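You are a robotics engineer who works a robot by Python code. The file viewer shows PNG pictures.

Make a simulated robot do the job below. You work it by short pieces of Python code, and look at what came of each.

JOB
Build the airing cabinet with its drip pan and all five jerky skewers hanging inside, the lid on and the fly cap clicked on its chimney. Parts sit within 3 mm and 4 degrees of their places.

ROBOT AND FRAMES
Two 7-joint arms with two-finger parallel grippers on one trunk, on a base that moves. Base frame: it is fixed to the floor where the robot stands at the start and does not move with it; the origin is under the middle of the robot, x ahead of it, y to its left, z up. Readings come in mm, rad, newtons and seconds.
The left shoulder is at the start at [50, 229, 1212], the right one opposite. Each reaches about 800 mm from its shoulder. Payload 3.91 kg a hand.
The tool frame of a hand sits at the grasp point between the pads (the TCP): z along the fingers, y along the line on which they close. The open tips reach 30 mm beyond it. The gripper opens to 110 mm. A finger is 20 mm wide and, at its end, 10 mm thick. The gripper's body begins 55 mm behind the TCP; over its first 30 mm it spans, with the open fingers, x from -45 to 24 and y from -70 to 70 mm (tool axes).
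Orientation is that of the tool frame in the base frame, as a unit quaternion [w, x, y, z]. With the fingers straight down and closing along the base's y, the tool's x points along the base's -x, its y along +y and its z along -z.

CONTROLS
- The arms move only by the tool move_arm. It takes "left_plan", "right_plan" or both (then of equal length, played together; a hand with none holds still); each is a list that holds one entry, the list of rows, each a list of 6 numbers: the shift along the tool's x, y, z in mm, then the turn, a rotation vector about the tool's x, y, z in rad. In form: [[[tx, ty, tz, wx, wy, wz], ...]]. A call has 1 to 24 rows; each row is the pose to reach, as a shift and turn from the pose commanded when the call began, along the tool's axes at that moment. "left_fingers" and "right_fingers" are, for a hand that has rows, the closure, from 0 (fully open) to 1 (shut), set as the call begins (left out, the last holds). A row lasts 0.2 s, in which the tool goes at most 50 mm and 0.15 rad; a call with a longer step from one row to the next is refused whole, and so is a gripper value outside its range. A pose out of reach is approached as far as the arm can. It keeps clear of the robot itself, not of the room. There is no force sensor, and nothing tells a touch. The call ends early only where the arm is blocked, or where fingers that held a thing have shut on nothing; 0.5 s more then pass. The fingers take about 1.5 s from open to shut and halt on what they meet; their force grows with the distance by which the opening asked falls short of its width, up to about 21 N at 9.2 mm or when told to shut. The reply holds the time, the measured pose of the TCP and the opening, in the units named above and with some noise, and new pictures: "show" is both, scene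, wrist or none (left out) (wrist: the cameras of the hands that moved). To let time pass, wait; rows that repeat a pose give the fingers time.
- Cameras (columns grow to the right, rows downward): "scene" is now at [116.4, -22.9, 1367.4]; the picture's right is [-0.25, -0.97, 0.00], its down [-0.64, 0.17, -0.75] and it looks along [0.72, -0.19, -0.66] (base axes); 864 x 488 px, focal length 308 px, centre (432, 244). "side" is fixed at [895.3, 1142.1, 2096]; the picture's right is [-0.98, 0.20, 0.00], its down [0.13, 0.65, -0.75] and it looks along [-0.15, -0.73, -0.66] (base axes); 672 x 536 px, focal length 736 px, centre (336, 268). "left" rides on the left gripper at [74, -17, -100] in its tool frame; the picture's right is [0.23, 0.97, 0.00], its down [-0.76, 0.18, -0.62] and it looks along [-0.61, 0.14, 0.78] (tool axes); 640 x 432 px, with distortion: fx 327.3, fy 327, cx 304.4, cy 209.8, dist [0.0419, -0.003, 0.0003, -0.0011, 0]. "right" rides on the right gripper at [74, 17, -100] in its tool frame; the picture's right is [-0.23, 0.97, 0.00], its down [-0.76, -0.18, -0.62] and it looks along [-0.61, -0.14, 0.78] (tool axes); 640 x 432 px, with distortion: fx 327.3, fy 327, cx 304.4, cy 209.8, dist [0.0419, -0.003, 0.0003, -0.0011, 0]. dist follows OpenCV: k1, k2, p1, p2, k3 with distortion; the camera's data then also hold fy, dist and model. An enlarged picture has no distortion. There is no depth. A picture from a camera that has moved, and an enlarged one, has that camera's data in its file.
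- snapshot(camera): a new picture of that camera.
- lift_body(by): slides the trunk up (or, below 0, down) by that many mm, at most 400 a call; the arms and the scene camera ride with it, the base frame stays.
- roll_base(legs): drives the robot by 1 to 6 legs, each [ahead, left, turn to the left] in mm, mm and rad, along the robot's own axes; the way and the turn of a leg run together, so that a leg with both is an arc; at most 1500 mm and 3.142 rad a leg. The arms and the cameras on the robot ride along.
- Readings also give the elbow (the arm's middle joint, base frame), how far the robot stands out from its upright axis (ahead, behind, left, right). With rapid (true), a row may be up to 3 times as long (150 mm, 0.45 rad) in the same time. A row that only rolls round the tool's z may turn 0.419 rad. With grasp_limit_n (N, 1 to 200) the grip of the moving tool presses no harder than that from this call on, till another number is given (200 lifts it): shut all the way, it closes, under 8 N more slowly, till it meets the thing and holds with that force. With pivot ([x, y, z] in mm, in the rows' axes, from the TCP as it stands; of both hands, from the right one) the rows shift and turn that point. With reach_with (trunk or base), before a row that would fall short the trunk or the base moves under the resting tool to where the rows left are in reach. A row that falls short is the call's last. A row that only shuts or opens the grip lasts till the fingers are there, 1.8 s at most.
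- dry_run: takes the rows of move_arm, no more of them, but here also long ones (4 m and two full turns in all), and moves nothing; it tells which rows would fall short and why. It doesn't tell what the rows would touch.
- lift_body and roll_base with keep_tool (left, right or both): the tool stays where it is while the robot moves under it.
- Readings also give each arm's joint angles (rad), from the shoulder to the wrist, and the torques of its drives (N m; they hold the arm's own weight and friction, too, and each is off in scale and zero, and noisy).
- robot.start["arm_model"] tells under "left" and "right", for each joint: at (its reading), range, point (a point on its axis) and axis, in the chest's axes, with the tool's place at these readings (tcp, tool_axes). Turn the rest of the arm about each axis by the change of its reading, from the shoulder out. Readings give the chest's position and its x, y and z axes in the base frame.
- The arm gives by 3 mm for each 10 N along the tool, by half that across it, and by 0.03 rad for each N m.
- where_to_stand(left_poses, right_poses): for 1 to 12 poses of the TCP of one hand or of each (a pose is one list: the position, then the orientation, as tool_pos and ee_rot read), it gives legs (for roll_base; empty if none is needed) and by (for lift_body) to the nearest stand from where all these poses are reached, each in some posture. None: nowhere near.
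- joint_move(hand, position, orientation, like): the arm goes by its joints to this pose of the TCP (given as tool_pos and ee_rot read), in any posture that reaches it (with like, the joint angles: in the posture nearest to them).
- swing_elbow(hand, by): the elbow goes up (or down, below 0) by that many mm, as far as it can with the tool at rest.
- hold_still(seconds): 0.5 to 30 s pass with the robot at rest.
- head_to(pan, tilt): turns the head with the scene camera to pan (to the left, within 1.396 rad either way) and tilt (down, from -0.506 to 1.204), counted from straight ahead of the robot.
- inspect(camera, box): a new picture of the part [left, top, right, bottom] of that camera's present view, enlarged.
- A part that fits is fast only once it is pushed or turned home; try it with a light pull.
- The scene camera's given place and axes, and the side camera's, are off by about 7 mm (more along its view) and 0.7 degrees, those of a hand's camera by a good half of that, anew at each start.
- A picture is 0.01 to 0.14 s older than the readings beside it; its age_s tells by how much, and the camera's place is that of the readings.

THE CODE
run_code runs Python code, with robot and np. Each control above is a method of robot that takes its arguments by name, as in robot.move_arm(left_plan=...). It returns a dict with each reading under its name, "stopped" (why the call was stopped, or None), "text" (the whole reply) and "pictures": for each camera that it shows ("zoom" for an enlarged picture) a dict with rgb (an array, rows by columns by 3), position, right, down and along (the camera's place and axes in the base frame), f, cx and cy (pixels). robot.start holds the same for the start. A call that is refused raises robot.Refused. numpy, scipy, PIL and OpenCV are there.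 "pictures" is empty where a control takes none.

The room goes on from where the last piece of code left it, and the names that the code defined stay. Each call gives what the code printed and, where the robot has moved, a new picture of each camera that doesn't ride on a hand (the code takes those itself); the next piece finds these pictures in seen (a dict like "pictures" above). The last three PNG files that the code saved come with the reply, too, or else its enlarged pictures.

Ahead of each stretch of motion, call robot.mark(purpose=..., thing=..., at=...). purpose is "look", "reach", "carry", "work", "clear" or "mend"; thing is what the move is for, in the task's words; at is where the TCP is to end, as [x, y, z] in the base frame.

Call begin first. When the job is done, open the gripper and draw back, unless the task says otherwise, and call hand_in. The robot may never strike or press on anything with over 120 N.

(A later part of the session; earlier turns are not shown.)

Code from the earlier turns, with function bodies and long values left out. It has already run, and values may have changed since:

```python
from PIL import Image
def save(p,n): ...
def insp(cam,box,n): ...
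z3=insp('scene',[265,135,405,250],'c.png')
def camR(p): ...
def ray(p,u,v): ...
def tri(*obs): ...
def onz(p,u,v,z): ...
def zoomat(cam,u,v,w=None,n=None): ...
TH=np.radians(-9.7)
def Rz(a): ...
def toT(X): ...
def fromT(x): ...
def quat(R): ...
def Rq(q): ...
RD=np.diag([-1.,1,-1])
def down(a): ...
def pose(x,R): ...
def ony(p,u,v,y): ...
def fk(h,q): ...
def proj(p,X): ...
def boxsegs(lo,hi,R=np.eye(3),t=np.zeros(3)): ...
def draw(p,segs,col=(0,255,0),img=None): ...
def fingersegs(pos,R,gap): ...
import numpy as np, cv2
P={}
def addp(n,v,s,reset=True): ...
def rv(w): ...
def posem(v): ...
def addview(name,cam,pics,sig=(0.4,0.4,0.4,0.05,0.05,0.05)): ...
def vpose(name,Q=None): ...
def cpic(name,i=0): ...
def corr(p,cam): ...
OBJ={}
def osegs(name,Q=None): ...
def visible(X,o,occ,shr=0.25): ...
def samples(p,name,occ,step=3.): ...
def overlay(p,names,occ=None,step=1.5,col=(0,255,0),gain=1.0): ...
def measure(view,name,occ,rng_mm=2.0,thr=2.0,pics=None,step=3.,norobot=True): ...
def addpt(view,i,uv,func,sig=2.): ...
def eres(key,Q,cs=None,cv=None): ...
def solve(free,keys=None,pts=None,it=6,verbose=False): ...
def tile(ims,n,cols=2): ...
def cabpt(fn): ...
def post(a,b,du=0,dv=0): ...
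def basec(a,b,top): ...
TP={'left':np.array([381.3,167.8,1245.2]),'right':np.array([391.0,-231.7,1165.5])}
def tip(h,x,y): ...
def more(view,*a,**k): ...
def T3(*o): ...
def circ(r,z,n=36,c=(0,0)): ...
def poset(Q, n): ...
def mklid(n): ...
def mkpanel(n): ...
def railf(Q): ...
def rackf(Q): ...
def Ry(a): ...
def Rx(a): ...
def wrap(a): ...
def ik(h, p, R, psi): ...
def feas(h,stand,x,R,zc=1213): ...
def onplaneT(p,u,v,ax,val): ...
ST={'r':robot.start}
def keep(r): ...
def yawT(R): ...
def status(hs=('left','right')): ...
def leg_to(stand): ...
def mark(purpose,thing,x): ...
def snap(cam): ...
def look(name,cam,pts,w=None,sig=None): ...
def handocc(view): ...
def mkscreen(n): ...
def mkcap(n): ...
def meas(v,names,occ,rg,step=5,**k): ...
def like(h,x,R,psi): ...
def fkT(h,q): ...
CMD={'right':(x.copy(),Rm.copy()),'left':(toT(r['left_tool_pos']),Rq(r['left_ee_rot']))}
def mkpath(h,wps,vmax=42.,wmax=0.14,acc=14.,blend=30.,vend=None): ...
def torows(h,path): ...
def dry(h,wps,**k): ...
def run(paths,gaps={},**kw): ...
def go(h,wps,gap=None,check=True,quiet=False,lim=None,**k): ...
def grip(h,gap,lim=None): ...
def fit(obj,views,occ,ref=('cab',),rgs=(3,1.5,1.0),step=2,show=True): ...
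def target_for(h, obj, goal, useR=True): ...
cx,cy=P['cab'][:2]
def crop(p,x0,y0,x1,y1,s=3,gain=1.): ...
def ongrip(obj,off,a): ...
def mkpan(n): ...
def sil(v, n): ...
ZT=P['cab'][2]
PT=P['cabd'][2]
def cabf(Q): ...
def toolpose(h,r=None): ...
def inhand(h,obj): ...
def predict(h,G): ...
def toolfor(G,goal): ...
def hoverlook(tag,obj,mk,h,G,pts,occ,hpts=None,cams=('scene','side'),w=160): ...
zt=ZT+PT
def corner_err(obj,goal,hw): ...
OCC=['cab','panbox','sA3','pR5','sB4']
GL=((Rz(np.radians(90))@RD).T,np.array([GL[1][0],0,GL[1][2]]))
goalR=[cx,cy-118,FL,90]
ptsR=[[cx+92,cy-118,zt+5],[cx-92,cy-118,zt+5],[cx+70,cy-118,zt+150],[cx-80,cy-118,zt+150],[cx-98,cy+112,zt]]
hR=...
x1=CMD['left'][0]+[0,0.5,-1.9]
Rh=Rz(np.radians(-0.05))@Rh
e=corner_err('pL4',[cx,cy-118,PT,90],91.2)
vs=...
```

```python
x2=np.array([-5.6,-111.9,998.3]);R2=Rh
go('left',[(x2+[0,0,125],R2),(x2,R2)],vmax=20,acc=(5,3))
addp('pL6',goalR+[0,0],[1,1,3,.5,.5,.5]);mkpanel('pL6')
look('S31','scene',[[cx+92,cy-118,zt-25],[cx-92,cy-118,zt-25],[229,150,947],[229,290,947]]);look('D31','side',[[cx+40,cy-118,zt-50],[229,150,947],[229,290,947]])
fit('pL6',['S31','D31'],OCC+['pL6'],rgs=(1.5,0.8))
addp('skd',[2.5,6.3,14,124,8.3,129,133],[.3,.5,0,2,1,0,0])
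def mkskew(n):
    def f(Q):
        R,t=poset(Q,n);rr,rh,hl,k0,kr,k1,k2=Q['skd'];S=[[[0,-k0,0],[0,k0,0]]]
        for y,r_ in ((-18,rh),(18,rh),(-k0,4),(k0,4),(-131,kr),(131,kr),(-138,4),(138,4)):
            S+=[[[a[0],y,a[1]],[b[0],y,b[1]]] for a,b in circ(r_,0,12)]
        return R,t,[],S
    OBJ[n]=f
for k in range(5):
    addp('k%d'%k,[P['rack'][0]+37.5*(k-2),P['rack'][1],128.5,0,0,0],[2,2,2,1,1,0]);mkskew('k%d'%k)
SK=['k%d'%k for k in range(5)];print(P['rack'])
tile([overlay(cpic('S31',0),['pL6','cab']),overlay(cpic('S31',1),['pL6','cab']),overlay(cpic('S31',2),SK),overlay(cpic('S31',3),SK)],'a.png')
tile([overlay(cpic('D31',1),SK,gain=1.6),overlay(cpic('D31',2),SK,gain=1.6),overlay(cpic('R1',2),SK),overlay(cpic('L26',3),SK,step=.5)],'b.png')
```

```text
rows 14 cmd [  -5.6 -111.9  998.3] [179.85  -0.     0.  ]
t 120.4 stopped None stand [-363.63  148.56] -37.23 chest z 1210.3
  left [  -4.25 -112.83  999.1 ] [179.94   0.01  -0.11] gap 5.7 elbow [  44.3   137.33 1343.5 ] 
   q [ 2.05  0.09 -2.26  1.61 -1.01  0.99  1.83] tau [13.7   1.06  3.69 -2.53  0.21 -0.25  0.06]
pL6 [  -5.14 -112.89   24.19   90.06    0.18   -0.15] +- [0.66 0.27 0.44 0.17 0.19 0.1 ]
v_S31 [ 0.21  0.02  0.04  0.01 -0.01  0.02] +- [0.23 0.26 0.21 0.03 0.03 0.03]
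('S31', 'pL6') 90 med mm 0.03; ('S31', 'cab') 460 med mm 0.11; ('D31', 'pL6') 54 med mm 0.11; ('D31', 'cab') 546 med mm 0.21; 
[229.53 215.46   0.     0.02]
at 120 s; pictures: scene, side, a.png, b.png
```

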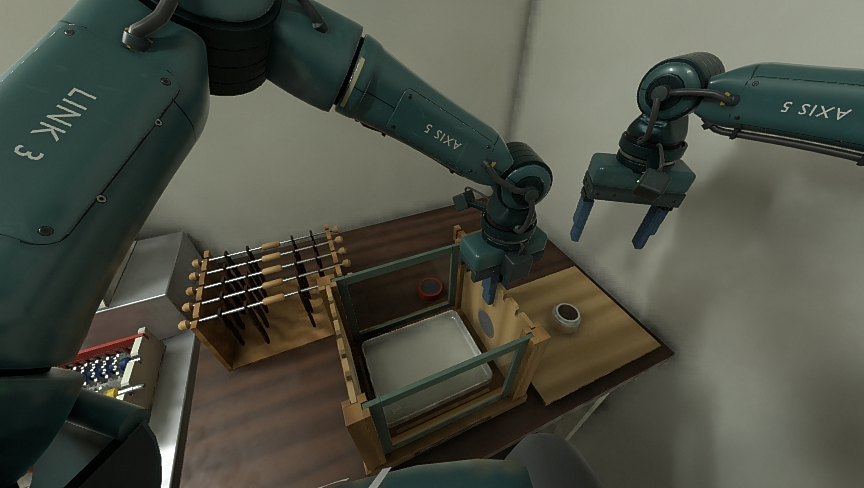

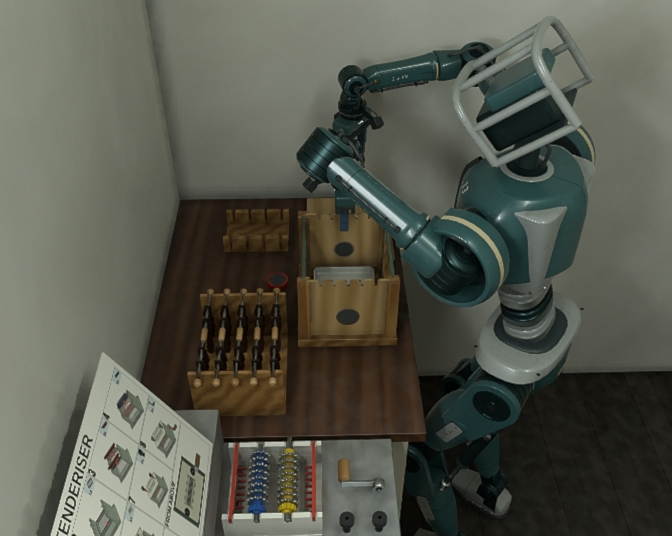

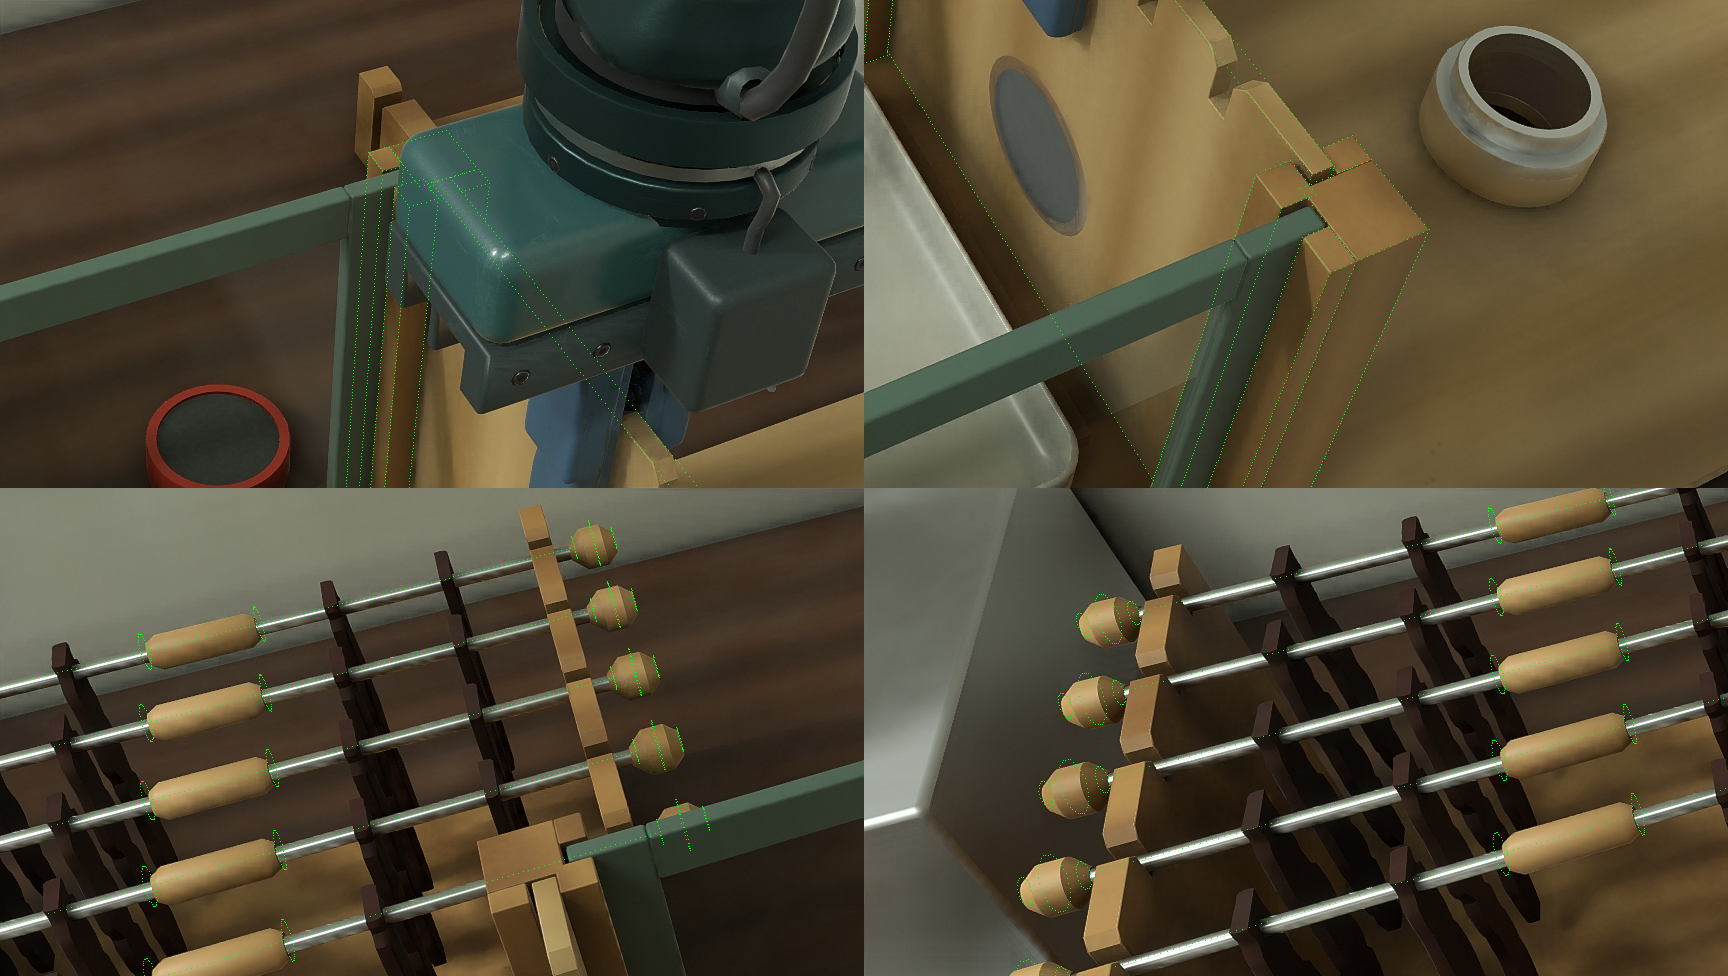

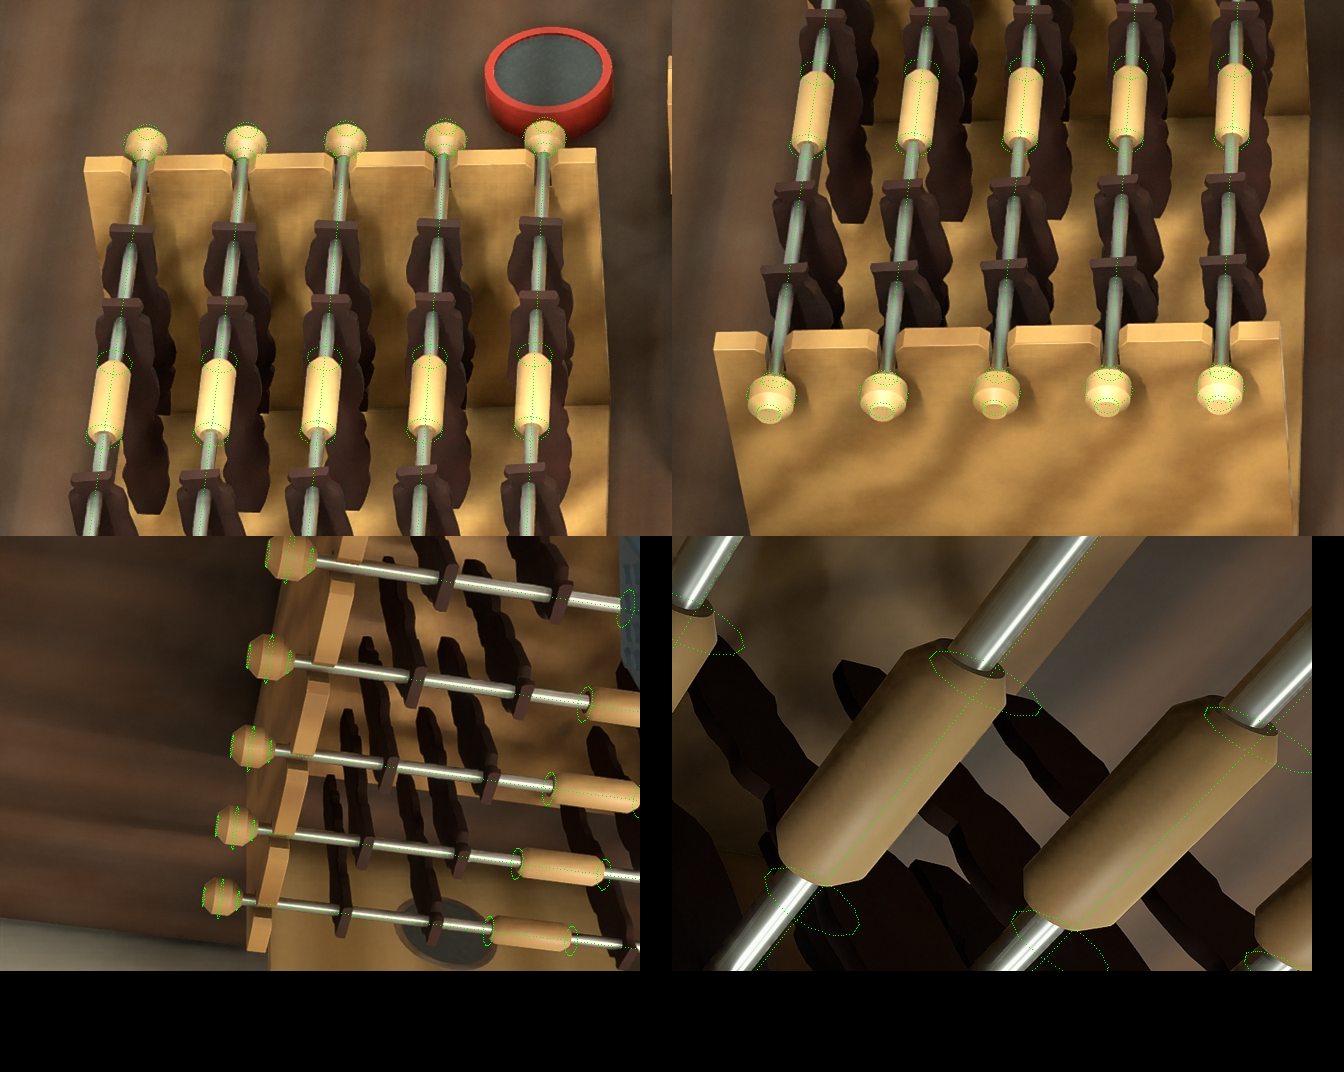

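```python
a=corr(z3,'scene');print([onplaneT(a,*uv,0,154.5) for uv in ((377,413),(311,397),(513,404))])
for k in range(5): addp('k%d'%k,[P['rack'][0]+37.5*(k-2),P['rack'][1],127,0,0,0],[2,2,2,1,1,0])
P['skd'][3]=123;P['skd'][1]=6
RS=down(90)
def skgrip(k): return np.r_[P['k%d'%k][:2],ZT+127+21]
mark('clear','notched side panel',[x2[0],x2[1],1072])
grip('left',22)
g=skgrip(0);mark('reach','jerky skewer',g)
go('left',[(np.r_[x2[:2],1072],R2),(np.r_[g[:2],1068],RS),(g,RS)],blend=[20,22],vmax=48,wmax=.147,acc=(16,6))
f=look('L32','left',[g-[0,0,21]],w=200,sig=(.8,.8,.8,.07,.07,.07));look('S32','scene',[g]);look('D32','side',[g])
tile([overlay(cpic('L32',0),SK,step=.5),overlay(cpic('S32',0),SK),overlay(cpic('D32',0),SK),f['rgb']],'a.png')
```

```text
[array([154.5 , 259.33, 839.32]), array([154.5 , 296.01, 854.76]), array([154.5 , 174.33, 840.63])]
t 120.9 stopped None stand [-363.63  148.56] -37.23 chest z 1210.3
  left [  -4.25 -112.83  999.1 ] [179.94   0.02  -0.23] gap 21.7 elbow [  44.99  137.44 1344.9 ] 
   q [ 2.05  0.09 -2.26  1.61 -1.01  0.99  1.83] tau [13.07  1.29  4.06 -2.44  0.27 -0.1   0.02]
rows 20 cmd [154.53 215.46 968.2 ] [90. -0.  0.]
t 125.2 stopped None stand [-363.63  148.56] -37.23 chest z 1211.9
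  left [153.78 213.77 968.4 ] [90.29 -0.    0.  ] gap 21.7 elbow [  59.58  490.05 1229.3 ] 
   q [ 1.91  1.37 -2.13  2.04 -1.61  1.34 -0.26] tau [ 7.48 -4.09  5.35  0.19  0.4  -0.08 -0.04]
at 125 s; pictures: scene, side, a.png
```

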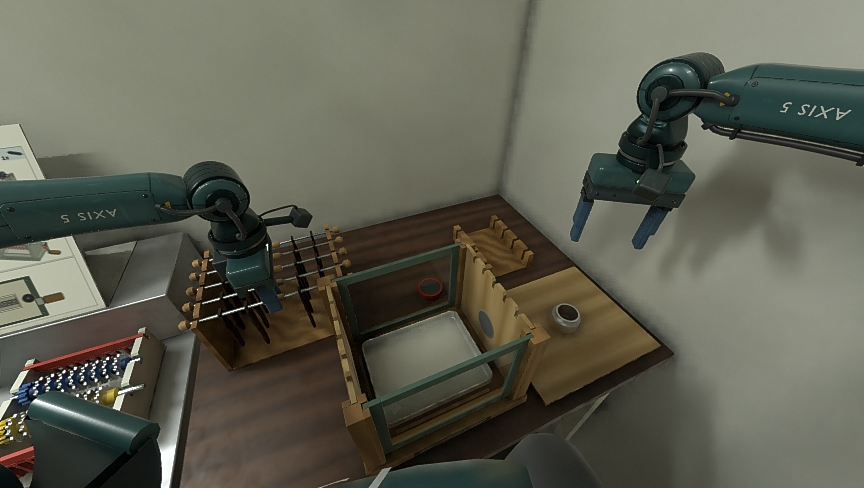

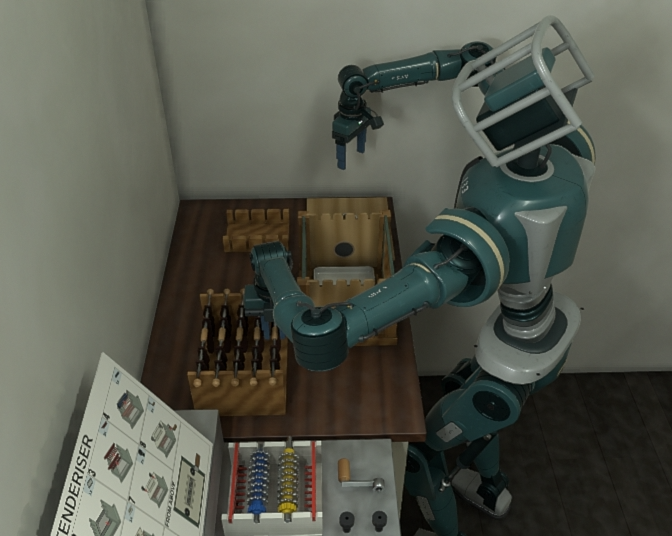

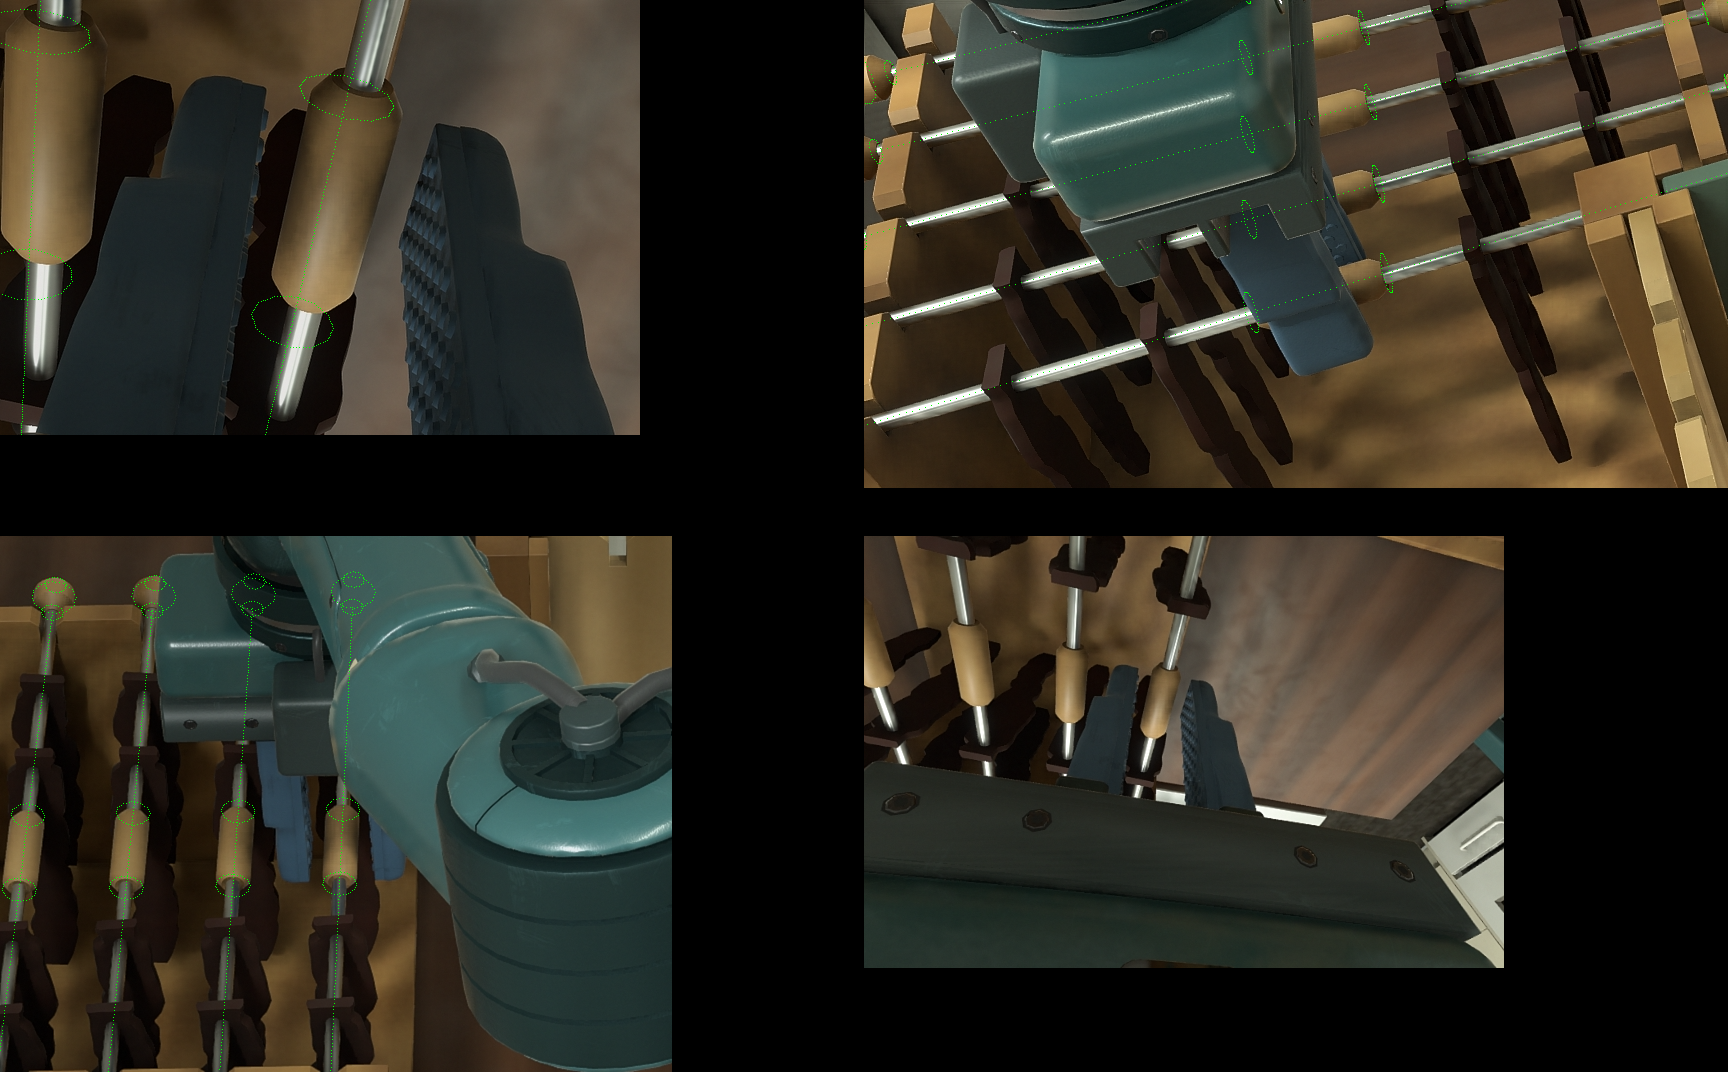

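```python
grip('left',0)
TC={}
for h,v in (('left','L0'),('right','R0')):
    R,t=vpose(v);TC[h]=(RD.T@R,RD.T@(t-TP[h]))
print(TC)
def toolcam(h,p):
    q=dict(p);R,t=TC[h];q.update(position=t,right=R[:,0],down=R[:,1],along=R[:,2]);return q
def handle_in_hand(n=None):
    p=toolcam('left',zoomat('left',300,150,220));im=p['rgb'].astype(float)
    m=((im[...,0]>im[...,2]*1.35)&(im[...,0]>55)&(im[...,1]>im[...,2]*1.15)).astype(np.uint8)
    def mask(x,z):
        a=np.linspace(0,2*np.pi,16);X=np.concatenate([np.c_[np.full(16,x+dx),r_*np.cos(a),z+r_*np.sin(a)] for dx,r_ in ((-17.3,3.5),(-14.5,6),(14.5,6),(17.3,3.5))])
        o=np.zeros(m.shape,np.uint8);cv2.fillConvexPoly(o,cv2.convexHull(np.round((proj(p,X)-.5)*8).astype(np.int32)),1,8,3);return o
    roi=np.maximum(mask(-6,21),mask(6,21))>0
    xs=np.arange(-4,4.01,.1);sc=[(mask(x,21)!=m)[roi].sum() for x in xs];x=xs[np.argmin(sc)]
    o=p['rgb'].copy();cv2.drawContours(o,cv2.findContours(mask(x,21),cv2.RETR_EXTERNAL,cv2.CHAIN_APPROX_NONE)[0],-1,(0,255,0),1)
    return x,draw(p,fingersegs([0,0,0],np.eye(3),ST['r']['left_finger_gap']),(255,255,0),o)
dx,im=handle_in_hand();print(dx);Image.fromarray(im).save('a.png')
```

```text
t 126.0 stopped None stand [-363.63  148.56] -37.23 chest z 1211.8
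  left [153.8  213.67 968.5 ] [90.21 -0.01  0.16] gap 10.9 elbow [  59.58  490.05 1229.3 ] 
   q [ 1.91  1.37 -2.13  2.04 -1.61  1.34 -0.26] tau [ 7.35 -2.86  5.05  0.43  0.31 -0.15  0.  ]
{'left': (array([[ 0.22, -0.76, -0.61],
       [ 0.97,  0.17,  0.14],
       [-0.  , -0.62,  0.78]]), array([ 72.26, -13.53, -99.79])), 'right': (array([[-0.23, -0.77, -0.6 ],
       [ 0.97, -0.18, -0.14],
       [ 0.  , -0.62,  0.79]]), array([ 73.78,  20.74, -99.2 ]))}
0.5000000000000036
at 126 s; pictures: scene, side, a.png
```

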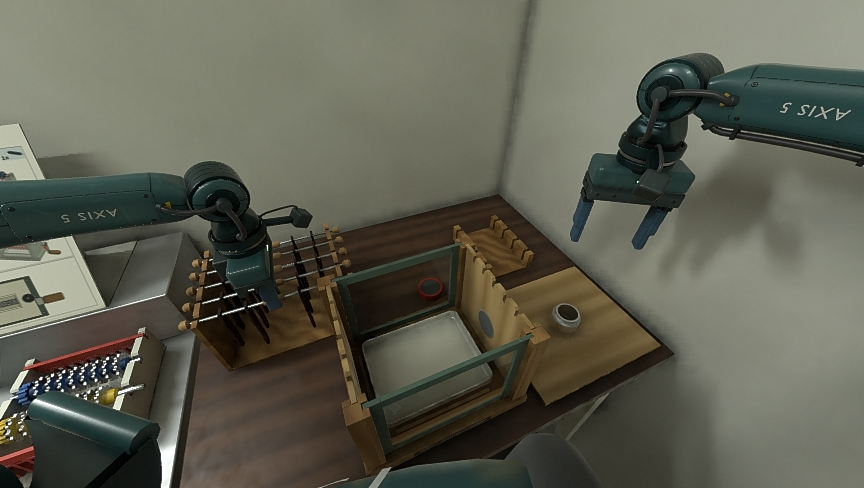

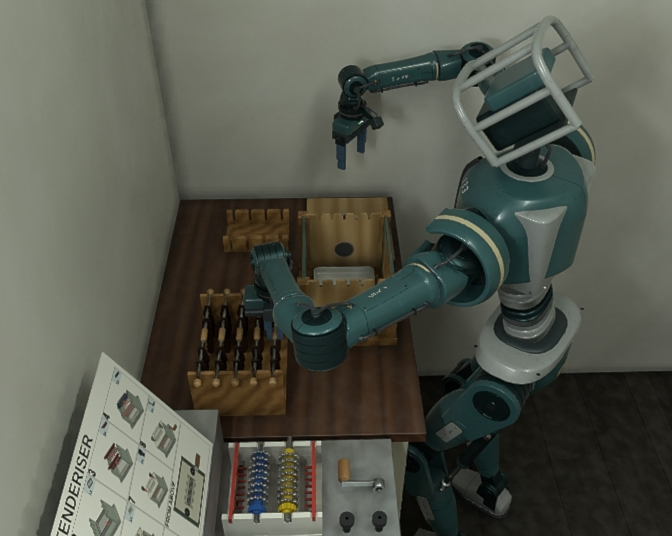

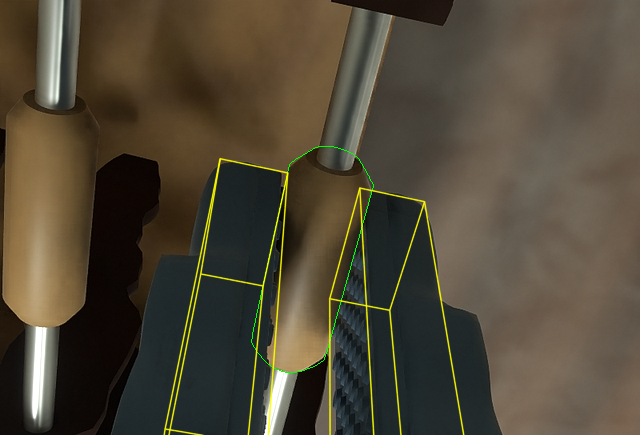

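```python
def skplace(k): return np.array([cx+30*(k-2),cy,ZT+179.4+21.2])
p=skplace(0);mark('carry','jerky skewer',p)
go('left',[(np.r_[g[:2],1168],RS),(np.r_[p[:2],1168],RS),(p+[0,0,22],RS)],blend=[35,25],vmax=34,acc=(7,6))
GS=(RS.T@Rz(TH),np.array([0,0,21.2]))
def skcheck(tag,names,zs=0):
    u=P[names[-1]][0];z=ZT+P[names[-1]][2]
    look('S'+tag,'scene',[[u,cy+118,z],[u,cy-118,z]]);look('D'+tag,'side',[[cx,cy+118,z],[cx,cy-118,z]])
    meas('S'+tag,['cab'],OCC,1.5,step=3);solve(['v_S'+tag],keys=[('S'+tag,'cab')],pts=[])
    tile([overlay(cpic('S'+tag,0),names),overlay(cpic('S'+tag,1),names),overlay(cpic('D'+tag,0),names),overlay(cpic('D'+tag,1),names)],'a.png')
OCC=['cab','panbox','sA3','pR5','sB4','pL6']
addp('kh',predict('left',GS),[2,2,2,1,1,0]);mkskew('kh');print(P['kh'])
skcheck('33',['kh'])
```

```text
rows 24 cmd [ -65.31    5.38 1042.8 ] [90. -0.  0.]
t 131.1 stopped None stand [-363.63  148.56] -37.23 chest z 1211.6
  left [ -64.67    3.25 1042.3 ] [90.21 -0.01  0.16] gap 10.9 elbow [  93.78  239.53 1327.6 ] 
   q [ 2.02  0.47 -1.94  2.17 -1.31  1.23  0.67] tau [10.71 -0.36  4.76 -1.12  0.25 -0.18  0.02]
[-64.73   3.24 200.9    0.21  -0.01   0.16]
at 131 s; pictures: scene, side, a.png
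```

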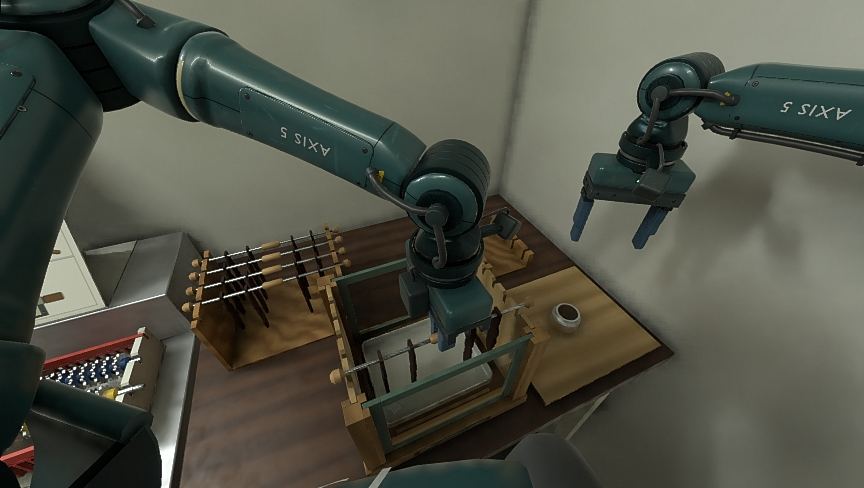

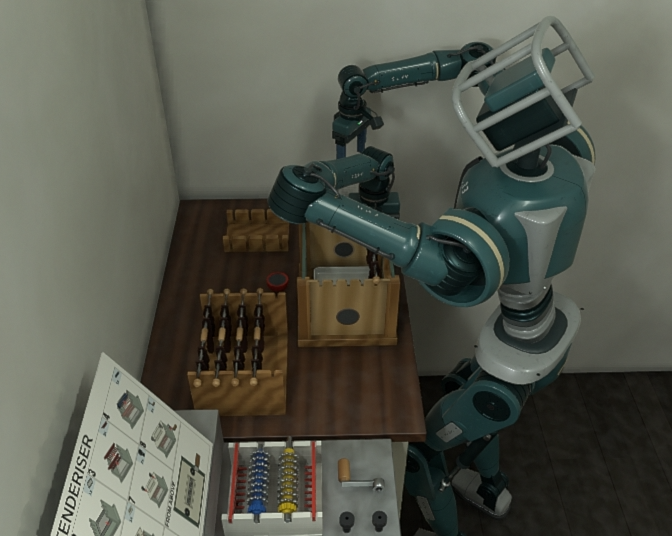

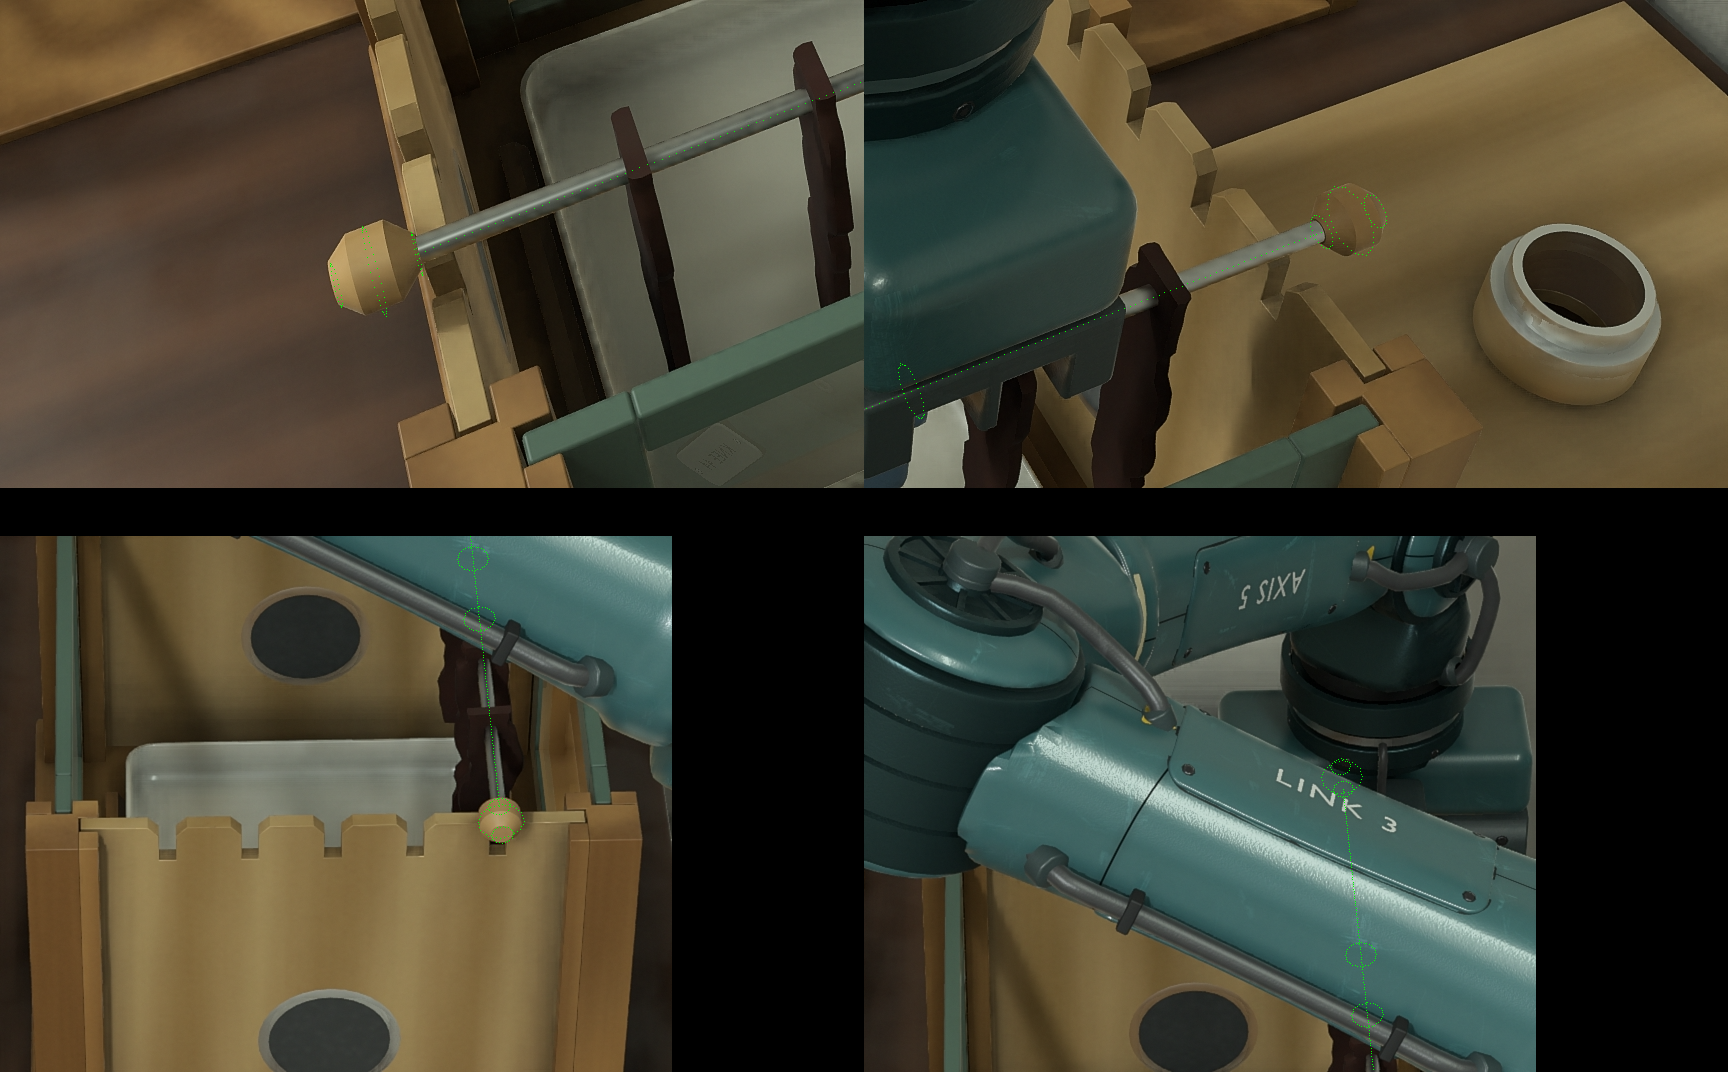

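```python
COR=np.array([-0.4,1.4,0])
go('left',[(p+COR+[0,0,14],RS),(p+COR,RS)],vmax=8,acc=3)
mark('clear','jerky skewer',p+[0,0,50]);grip('left',20.5)
g=skgrip(1);mark('reach','jerky skewer',g)
go('left',[(p+COR+[0,0,52],RS),(np.r_[g[:2],1066],RS),(g,RS)],blend=[20,30],vmax=48,acc=(14,6))
addp('f0',[cx-60,cy,179.4,0,0,0],[2,2,2,1,1,0]);mkskew('f0')
skcheck('34',['f0'])
```

```text
rows 6 cmd [ -65.71    6.78 1020.8 ] [90. -0.  0.]
t 132.7 stopped None stand [-363.63  148.56] -37.23 chest z 1211.7
  left [ -66.32    3.98 1021.5 ] [90.21 -0.    0.  ] gap 10.9 elbow [  99.66  233.02 1317.  ] 
   q [ 1.98  0.46 -1.98  2.17 -1.38  1.19  0.69] tau [ 9.75 -0.52  4.17 -0.9   0.17 -0.26 -0.01]
t 133.2 stopped None stand [-363.63  148.56] -37.23 chest z 1211.6
  left [ -64.93    5.34 1020.4 ] [90.21 -0.    0.  ] gap 21.1 elbow [  99.48  232.89 1319.6 ] 
   q [ 1.98  0.45 -1.98  2.17 -1.38  1.19  0.69] tau [10.57 -0.32  4.61 -0.93  0.26 -0.17  0.01]
rows 16 cmd [192.03 215.46 968.2 ] [90. -0.  0.]
t 136.8 stopped None stand [-363.63  148.56] -37.23 chest z 1212.0
  left [191.71 213.86 967.9 ] [90.21 -0.01  0.16] gap 21.1 elbow [  69.05  477.97 1237.7 ] 
   q [ 1.94  1.31 -2.18  1.89 -1.55  1.31 -0.37] tau [ 7.89 -4.17  5.42 -0.23  0.25 -0.23  0.02]
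at 137 s; pictures: scene, side, a.png
```

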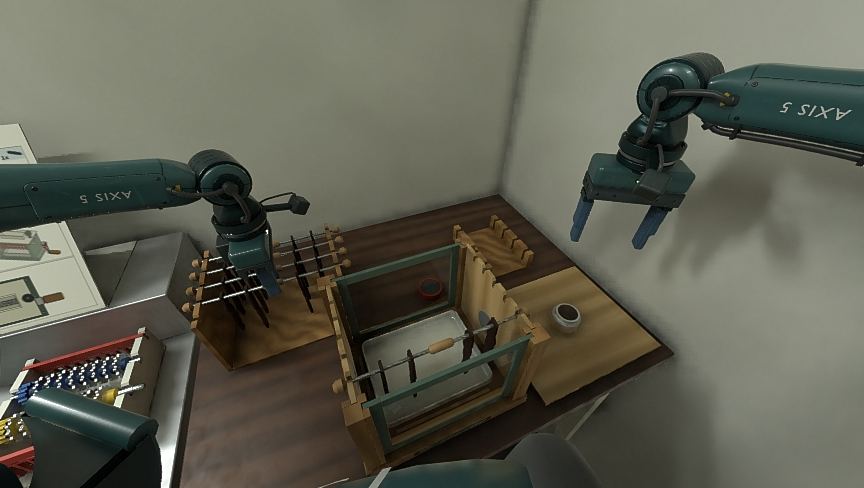

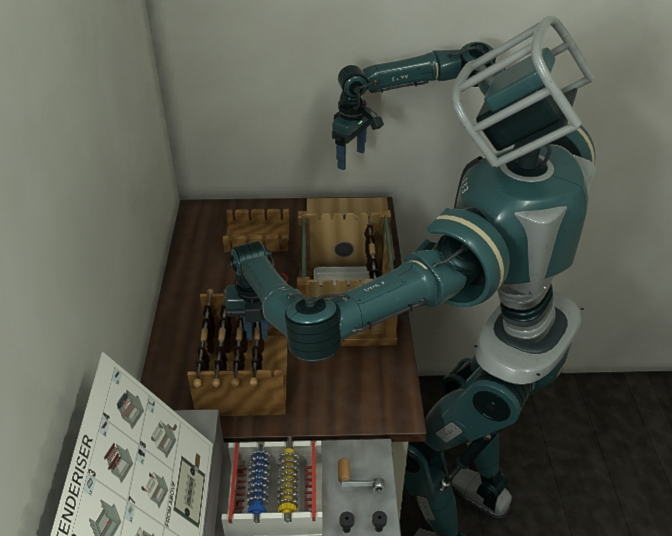

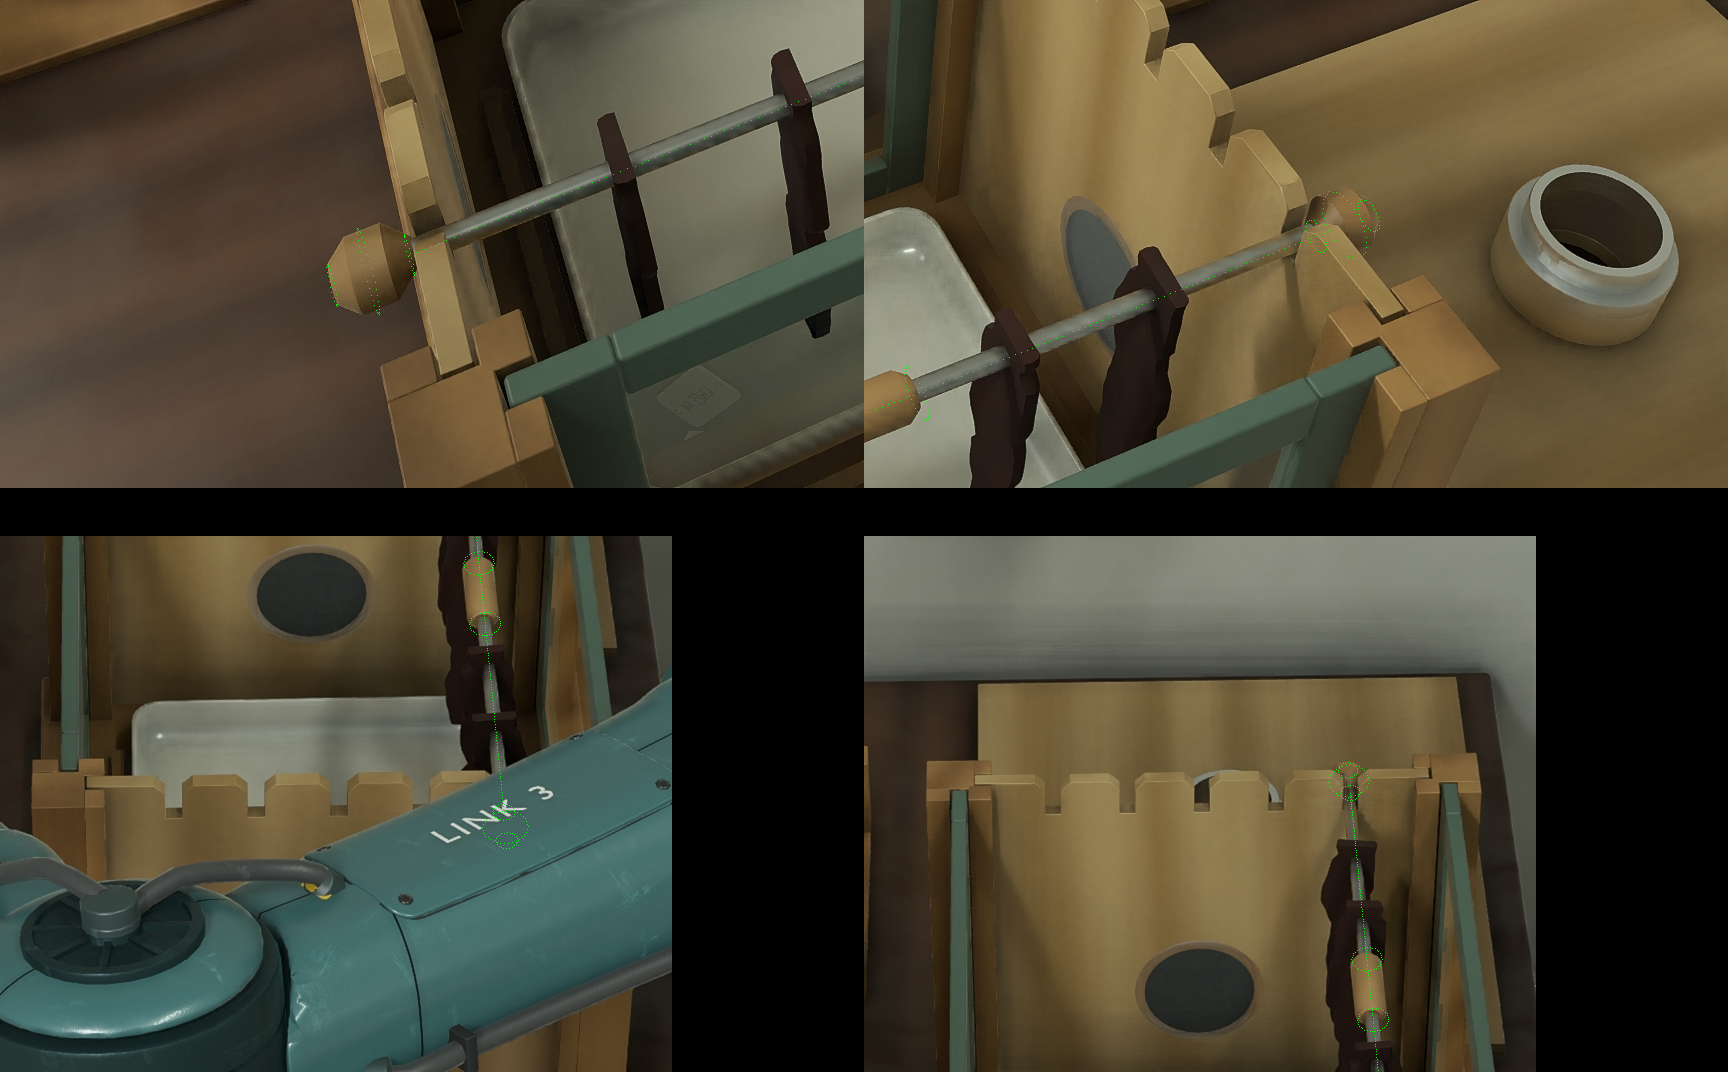

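```python
def hang(k):
    g=skgrip(k);grip('left',0);assert 10<ST['r']['left_finger_gap']<12
    dx,im=handle_in_hand();print('dx',dx);assert abs(dx)<3
    p=skplace(k)+COR+[0,0.7*(dx-0.5),0];mark('carry','jerky skewer',p)
    w=[(np.r_[g[:2],1168],RS),(np.r_[p[:2],1168],RS),(p,RS)]
    for vm in range(34,50):
        kk=dict(blend=[45,25],vmax=vm,acc=(10,4.5))
        if len(mkpath('left',w,**kk))<=24: break
    go('left',w,**kk)
    r=ST['r'];assert 10<r['left_finger_gap']<12 and abs(r['left_tool_pos'][2]-p[2])<2
    mark('clear','jerky skewer',p+[0,0,50]);grip('left',20.5)
    addp('f%d'%k,[cx+30*(k-2),cy,179.4,0,0,0],[2,2,2,1,1,0]);mkskew('f%d'%k)
    return p
def nextsk(p,k):
    g=skgrip(k);mark('reach','jerky skewer',g)
    go('left',[(p+[0,0,52],RS),(np.r_[g[:2],1066],RS),(g,RS)],blend=[20,30],vmax=48,acc=(14,6))
p=hang(1);nextsk(p,2);skcheck('35',['f0','f1'])
```

```text
t 137.3 stopped None stand [-363.63  148.56] -37.23 chest z 1212.0
  left [191.72 213.76 967.8 ] [90.21 -0.    0.  ] gap 10.8 elbow [  69.05  477.97 1237.7 ] 
   q [ 1.94  1.31 -2.18  1.89 -1.55  1.31 -0.37] tau [ 8.34 -3.47  5.25  0.22  0.35 -0.12  0.02]
dx -0.09999999999999654
rows 24 cmd [ -35.71    6.36 1020.8 ] [90. -0.  0.]
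t 142.4 stopped None stand [-363.63  148.56] -37.23 chest z 1213.1
  left [ -34.56    5.15 1020.3 ] [90.21 -0.    0.  ] gap 10.8 elbow [ 104.77  253.58 1315.9 ] 
   q [ 1.98  0.52 -2.    2.13 -1.37  1.2   0.58] tau [10.89 -0.96  4.89 -1.3   0.42  0.   -0.01]
t 142.9 stopped None stand [-363.63  148.56] -37.23 chest z 1213.1
  left [ -34.56    5.15 1020.3 ] [90.21 -0.    0.  ] gap 20.9 elbow [ 104.77  253.58 1315.9 ] 
   q [ 1.98  0.52 -2.    2.13 -1.37  1.2   0.58] tau [11.   -0.69  4.84 -0.91  0.32 -0.14  0.02]
rows 16 cmd [229.53 215.46 968.2 ] [90. -0.  0.]
t 146.5 stopped None stand [-363.63  148.56] -37.23 chest z 1212.7
  left [231.14 212.89 969.  ] [90.21  0.07  0.09] gap 20.9 elbow [  81.44  460.1  1236.  ] 
   q [ 1.88  1.25 -2.12  1.73 -1.51  1.3  -0.48] tau [ 8.99 -2.97  5.46 -0.07  0.22 -0.23  0.06]
at 146 s; pictures: scene, side, a.png
```

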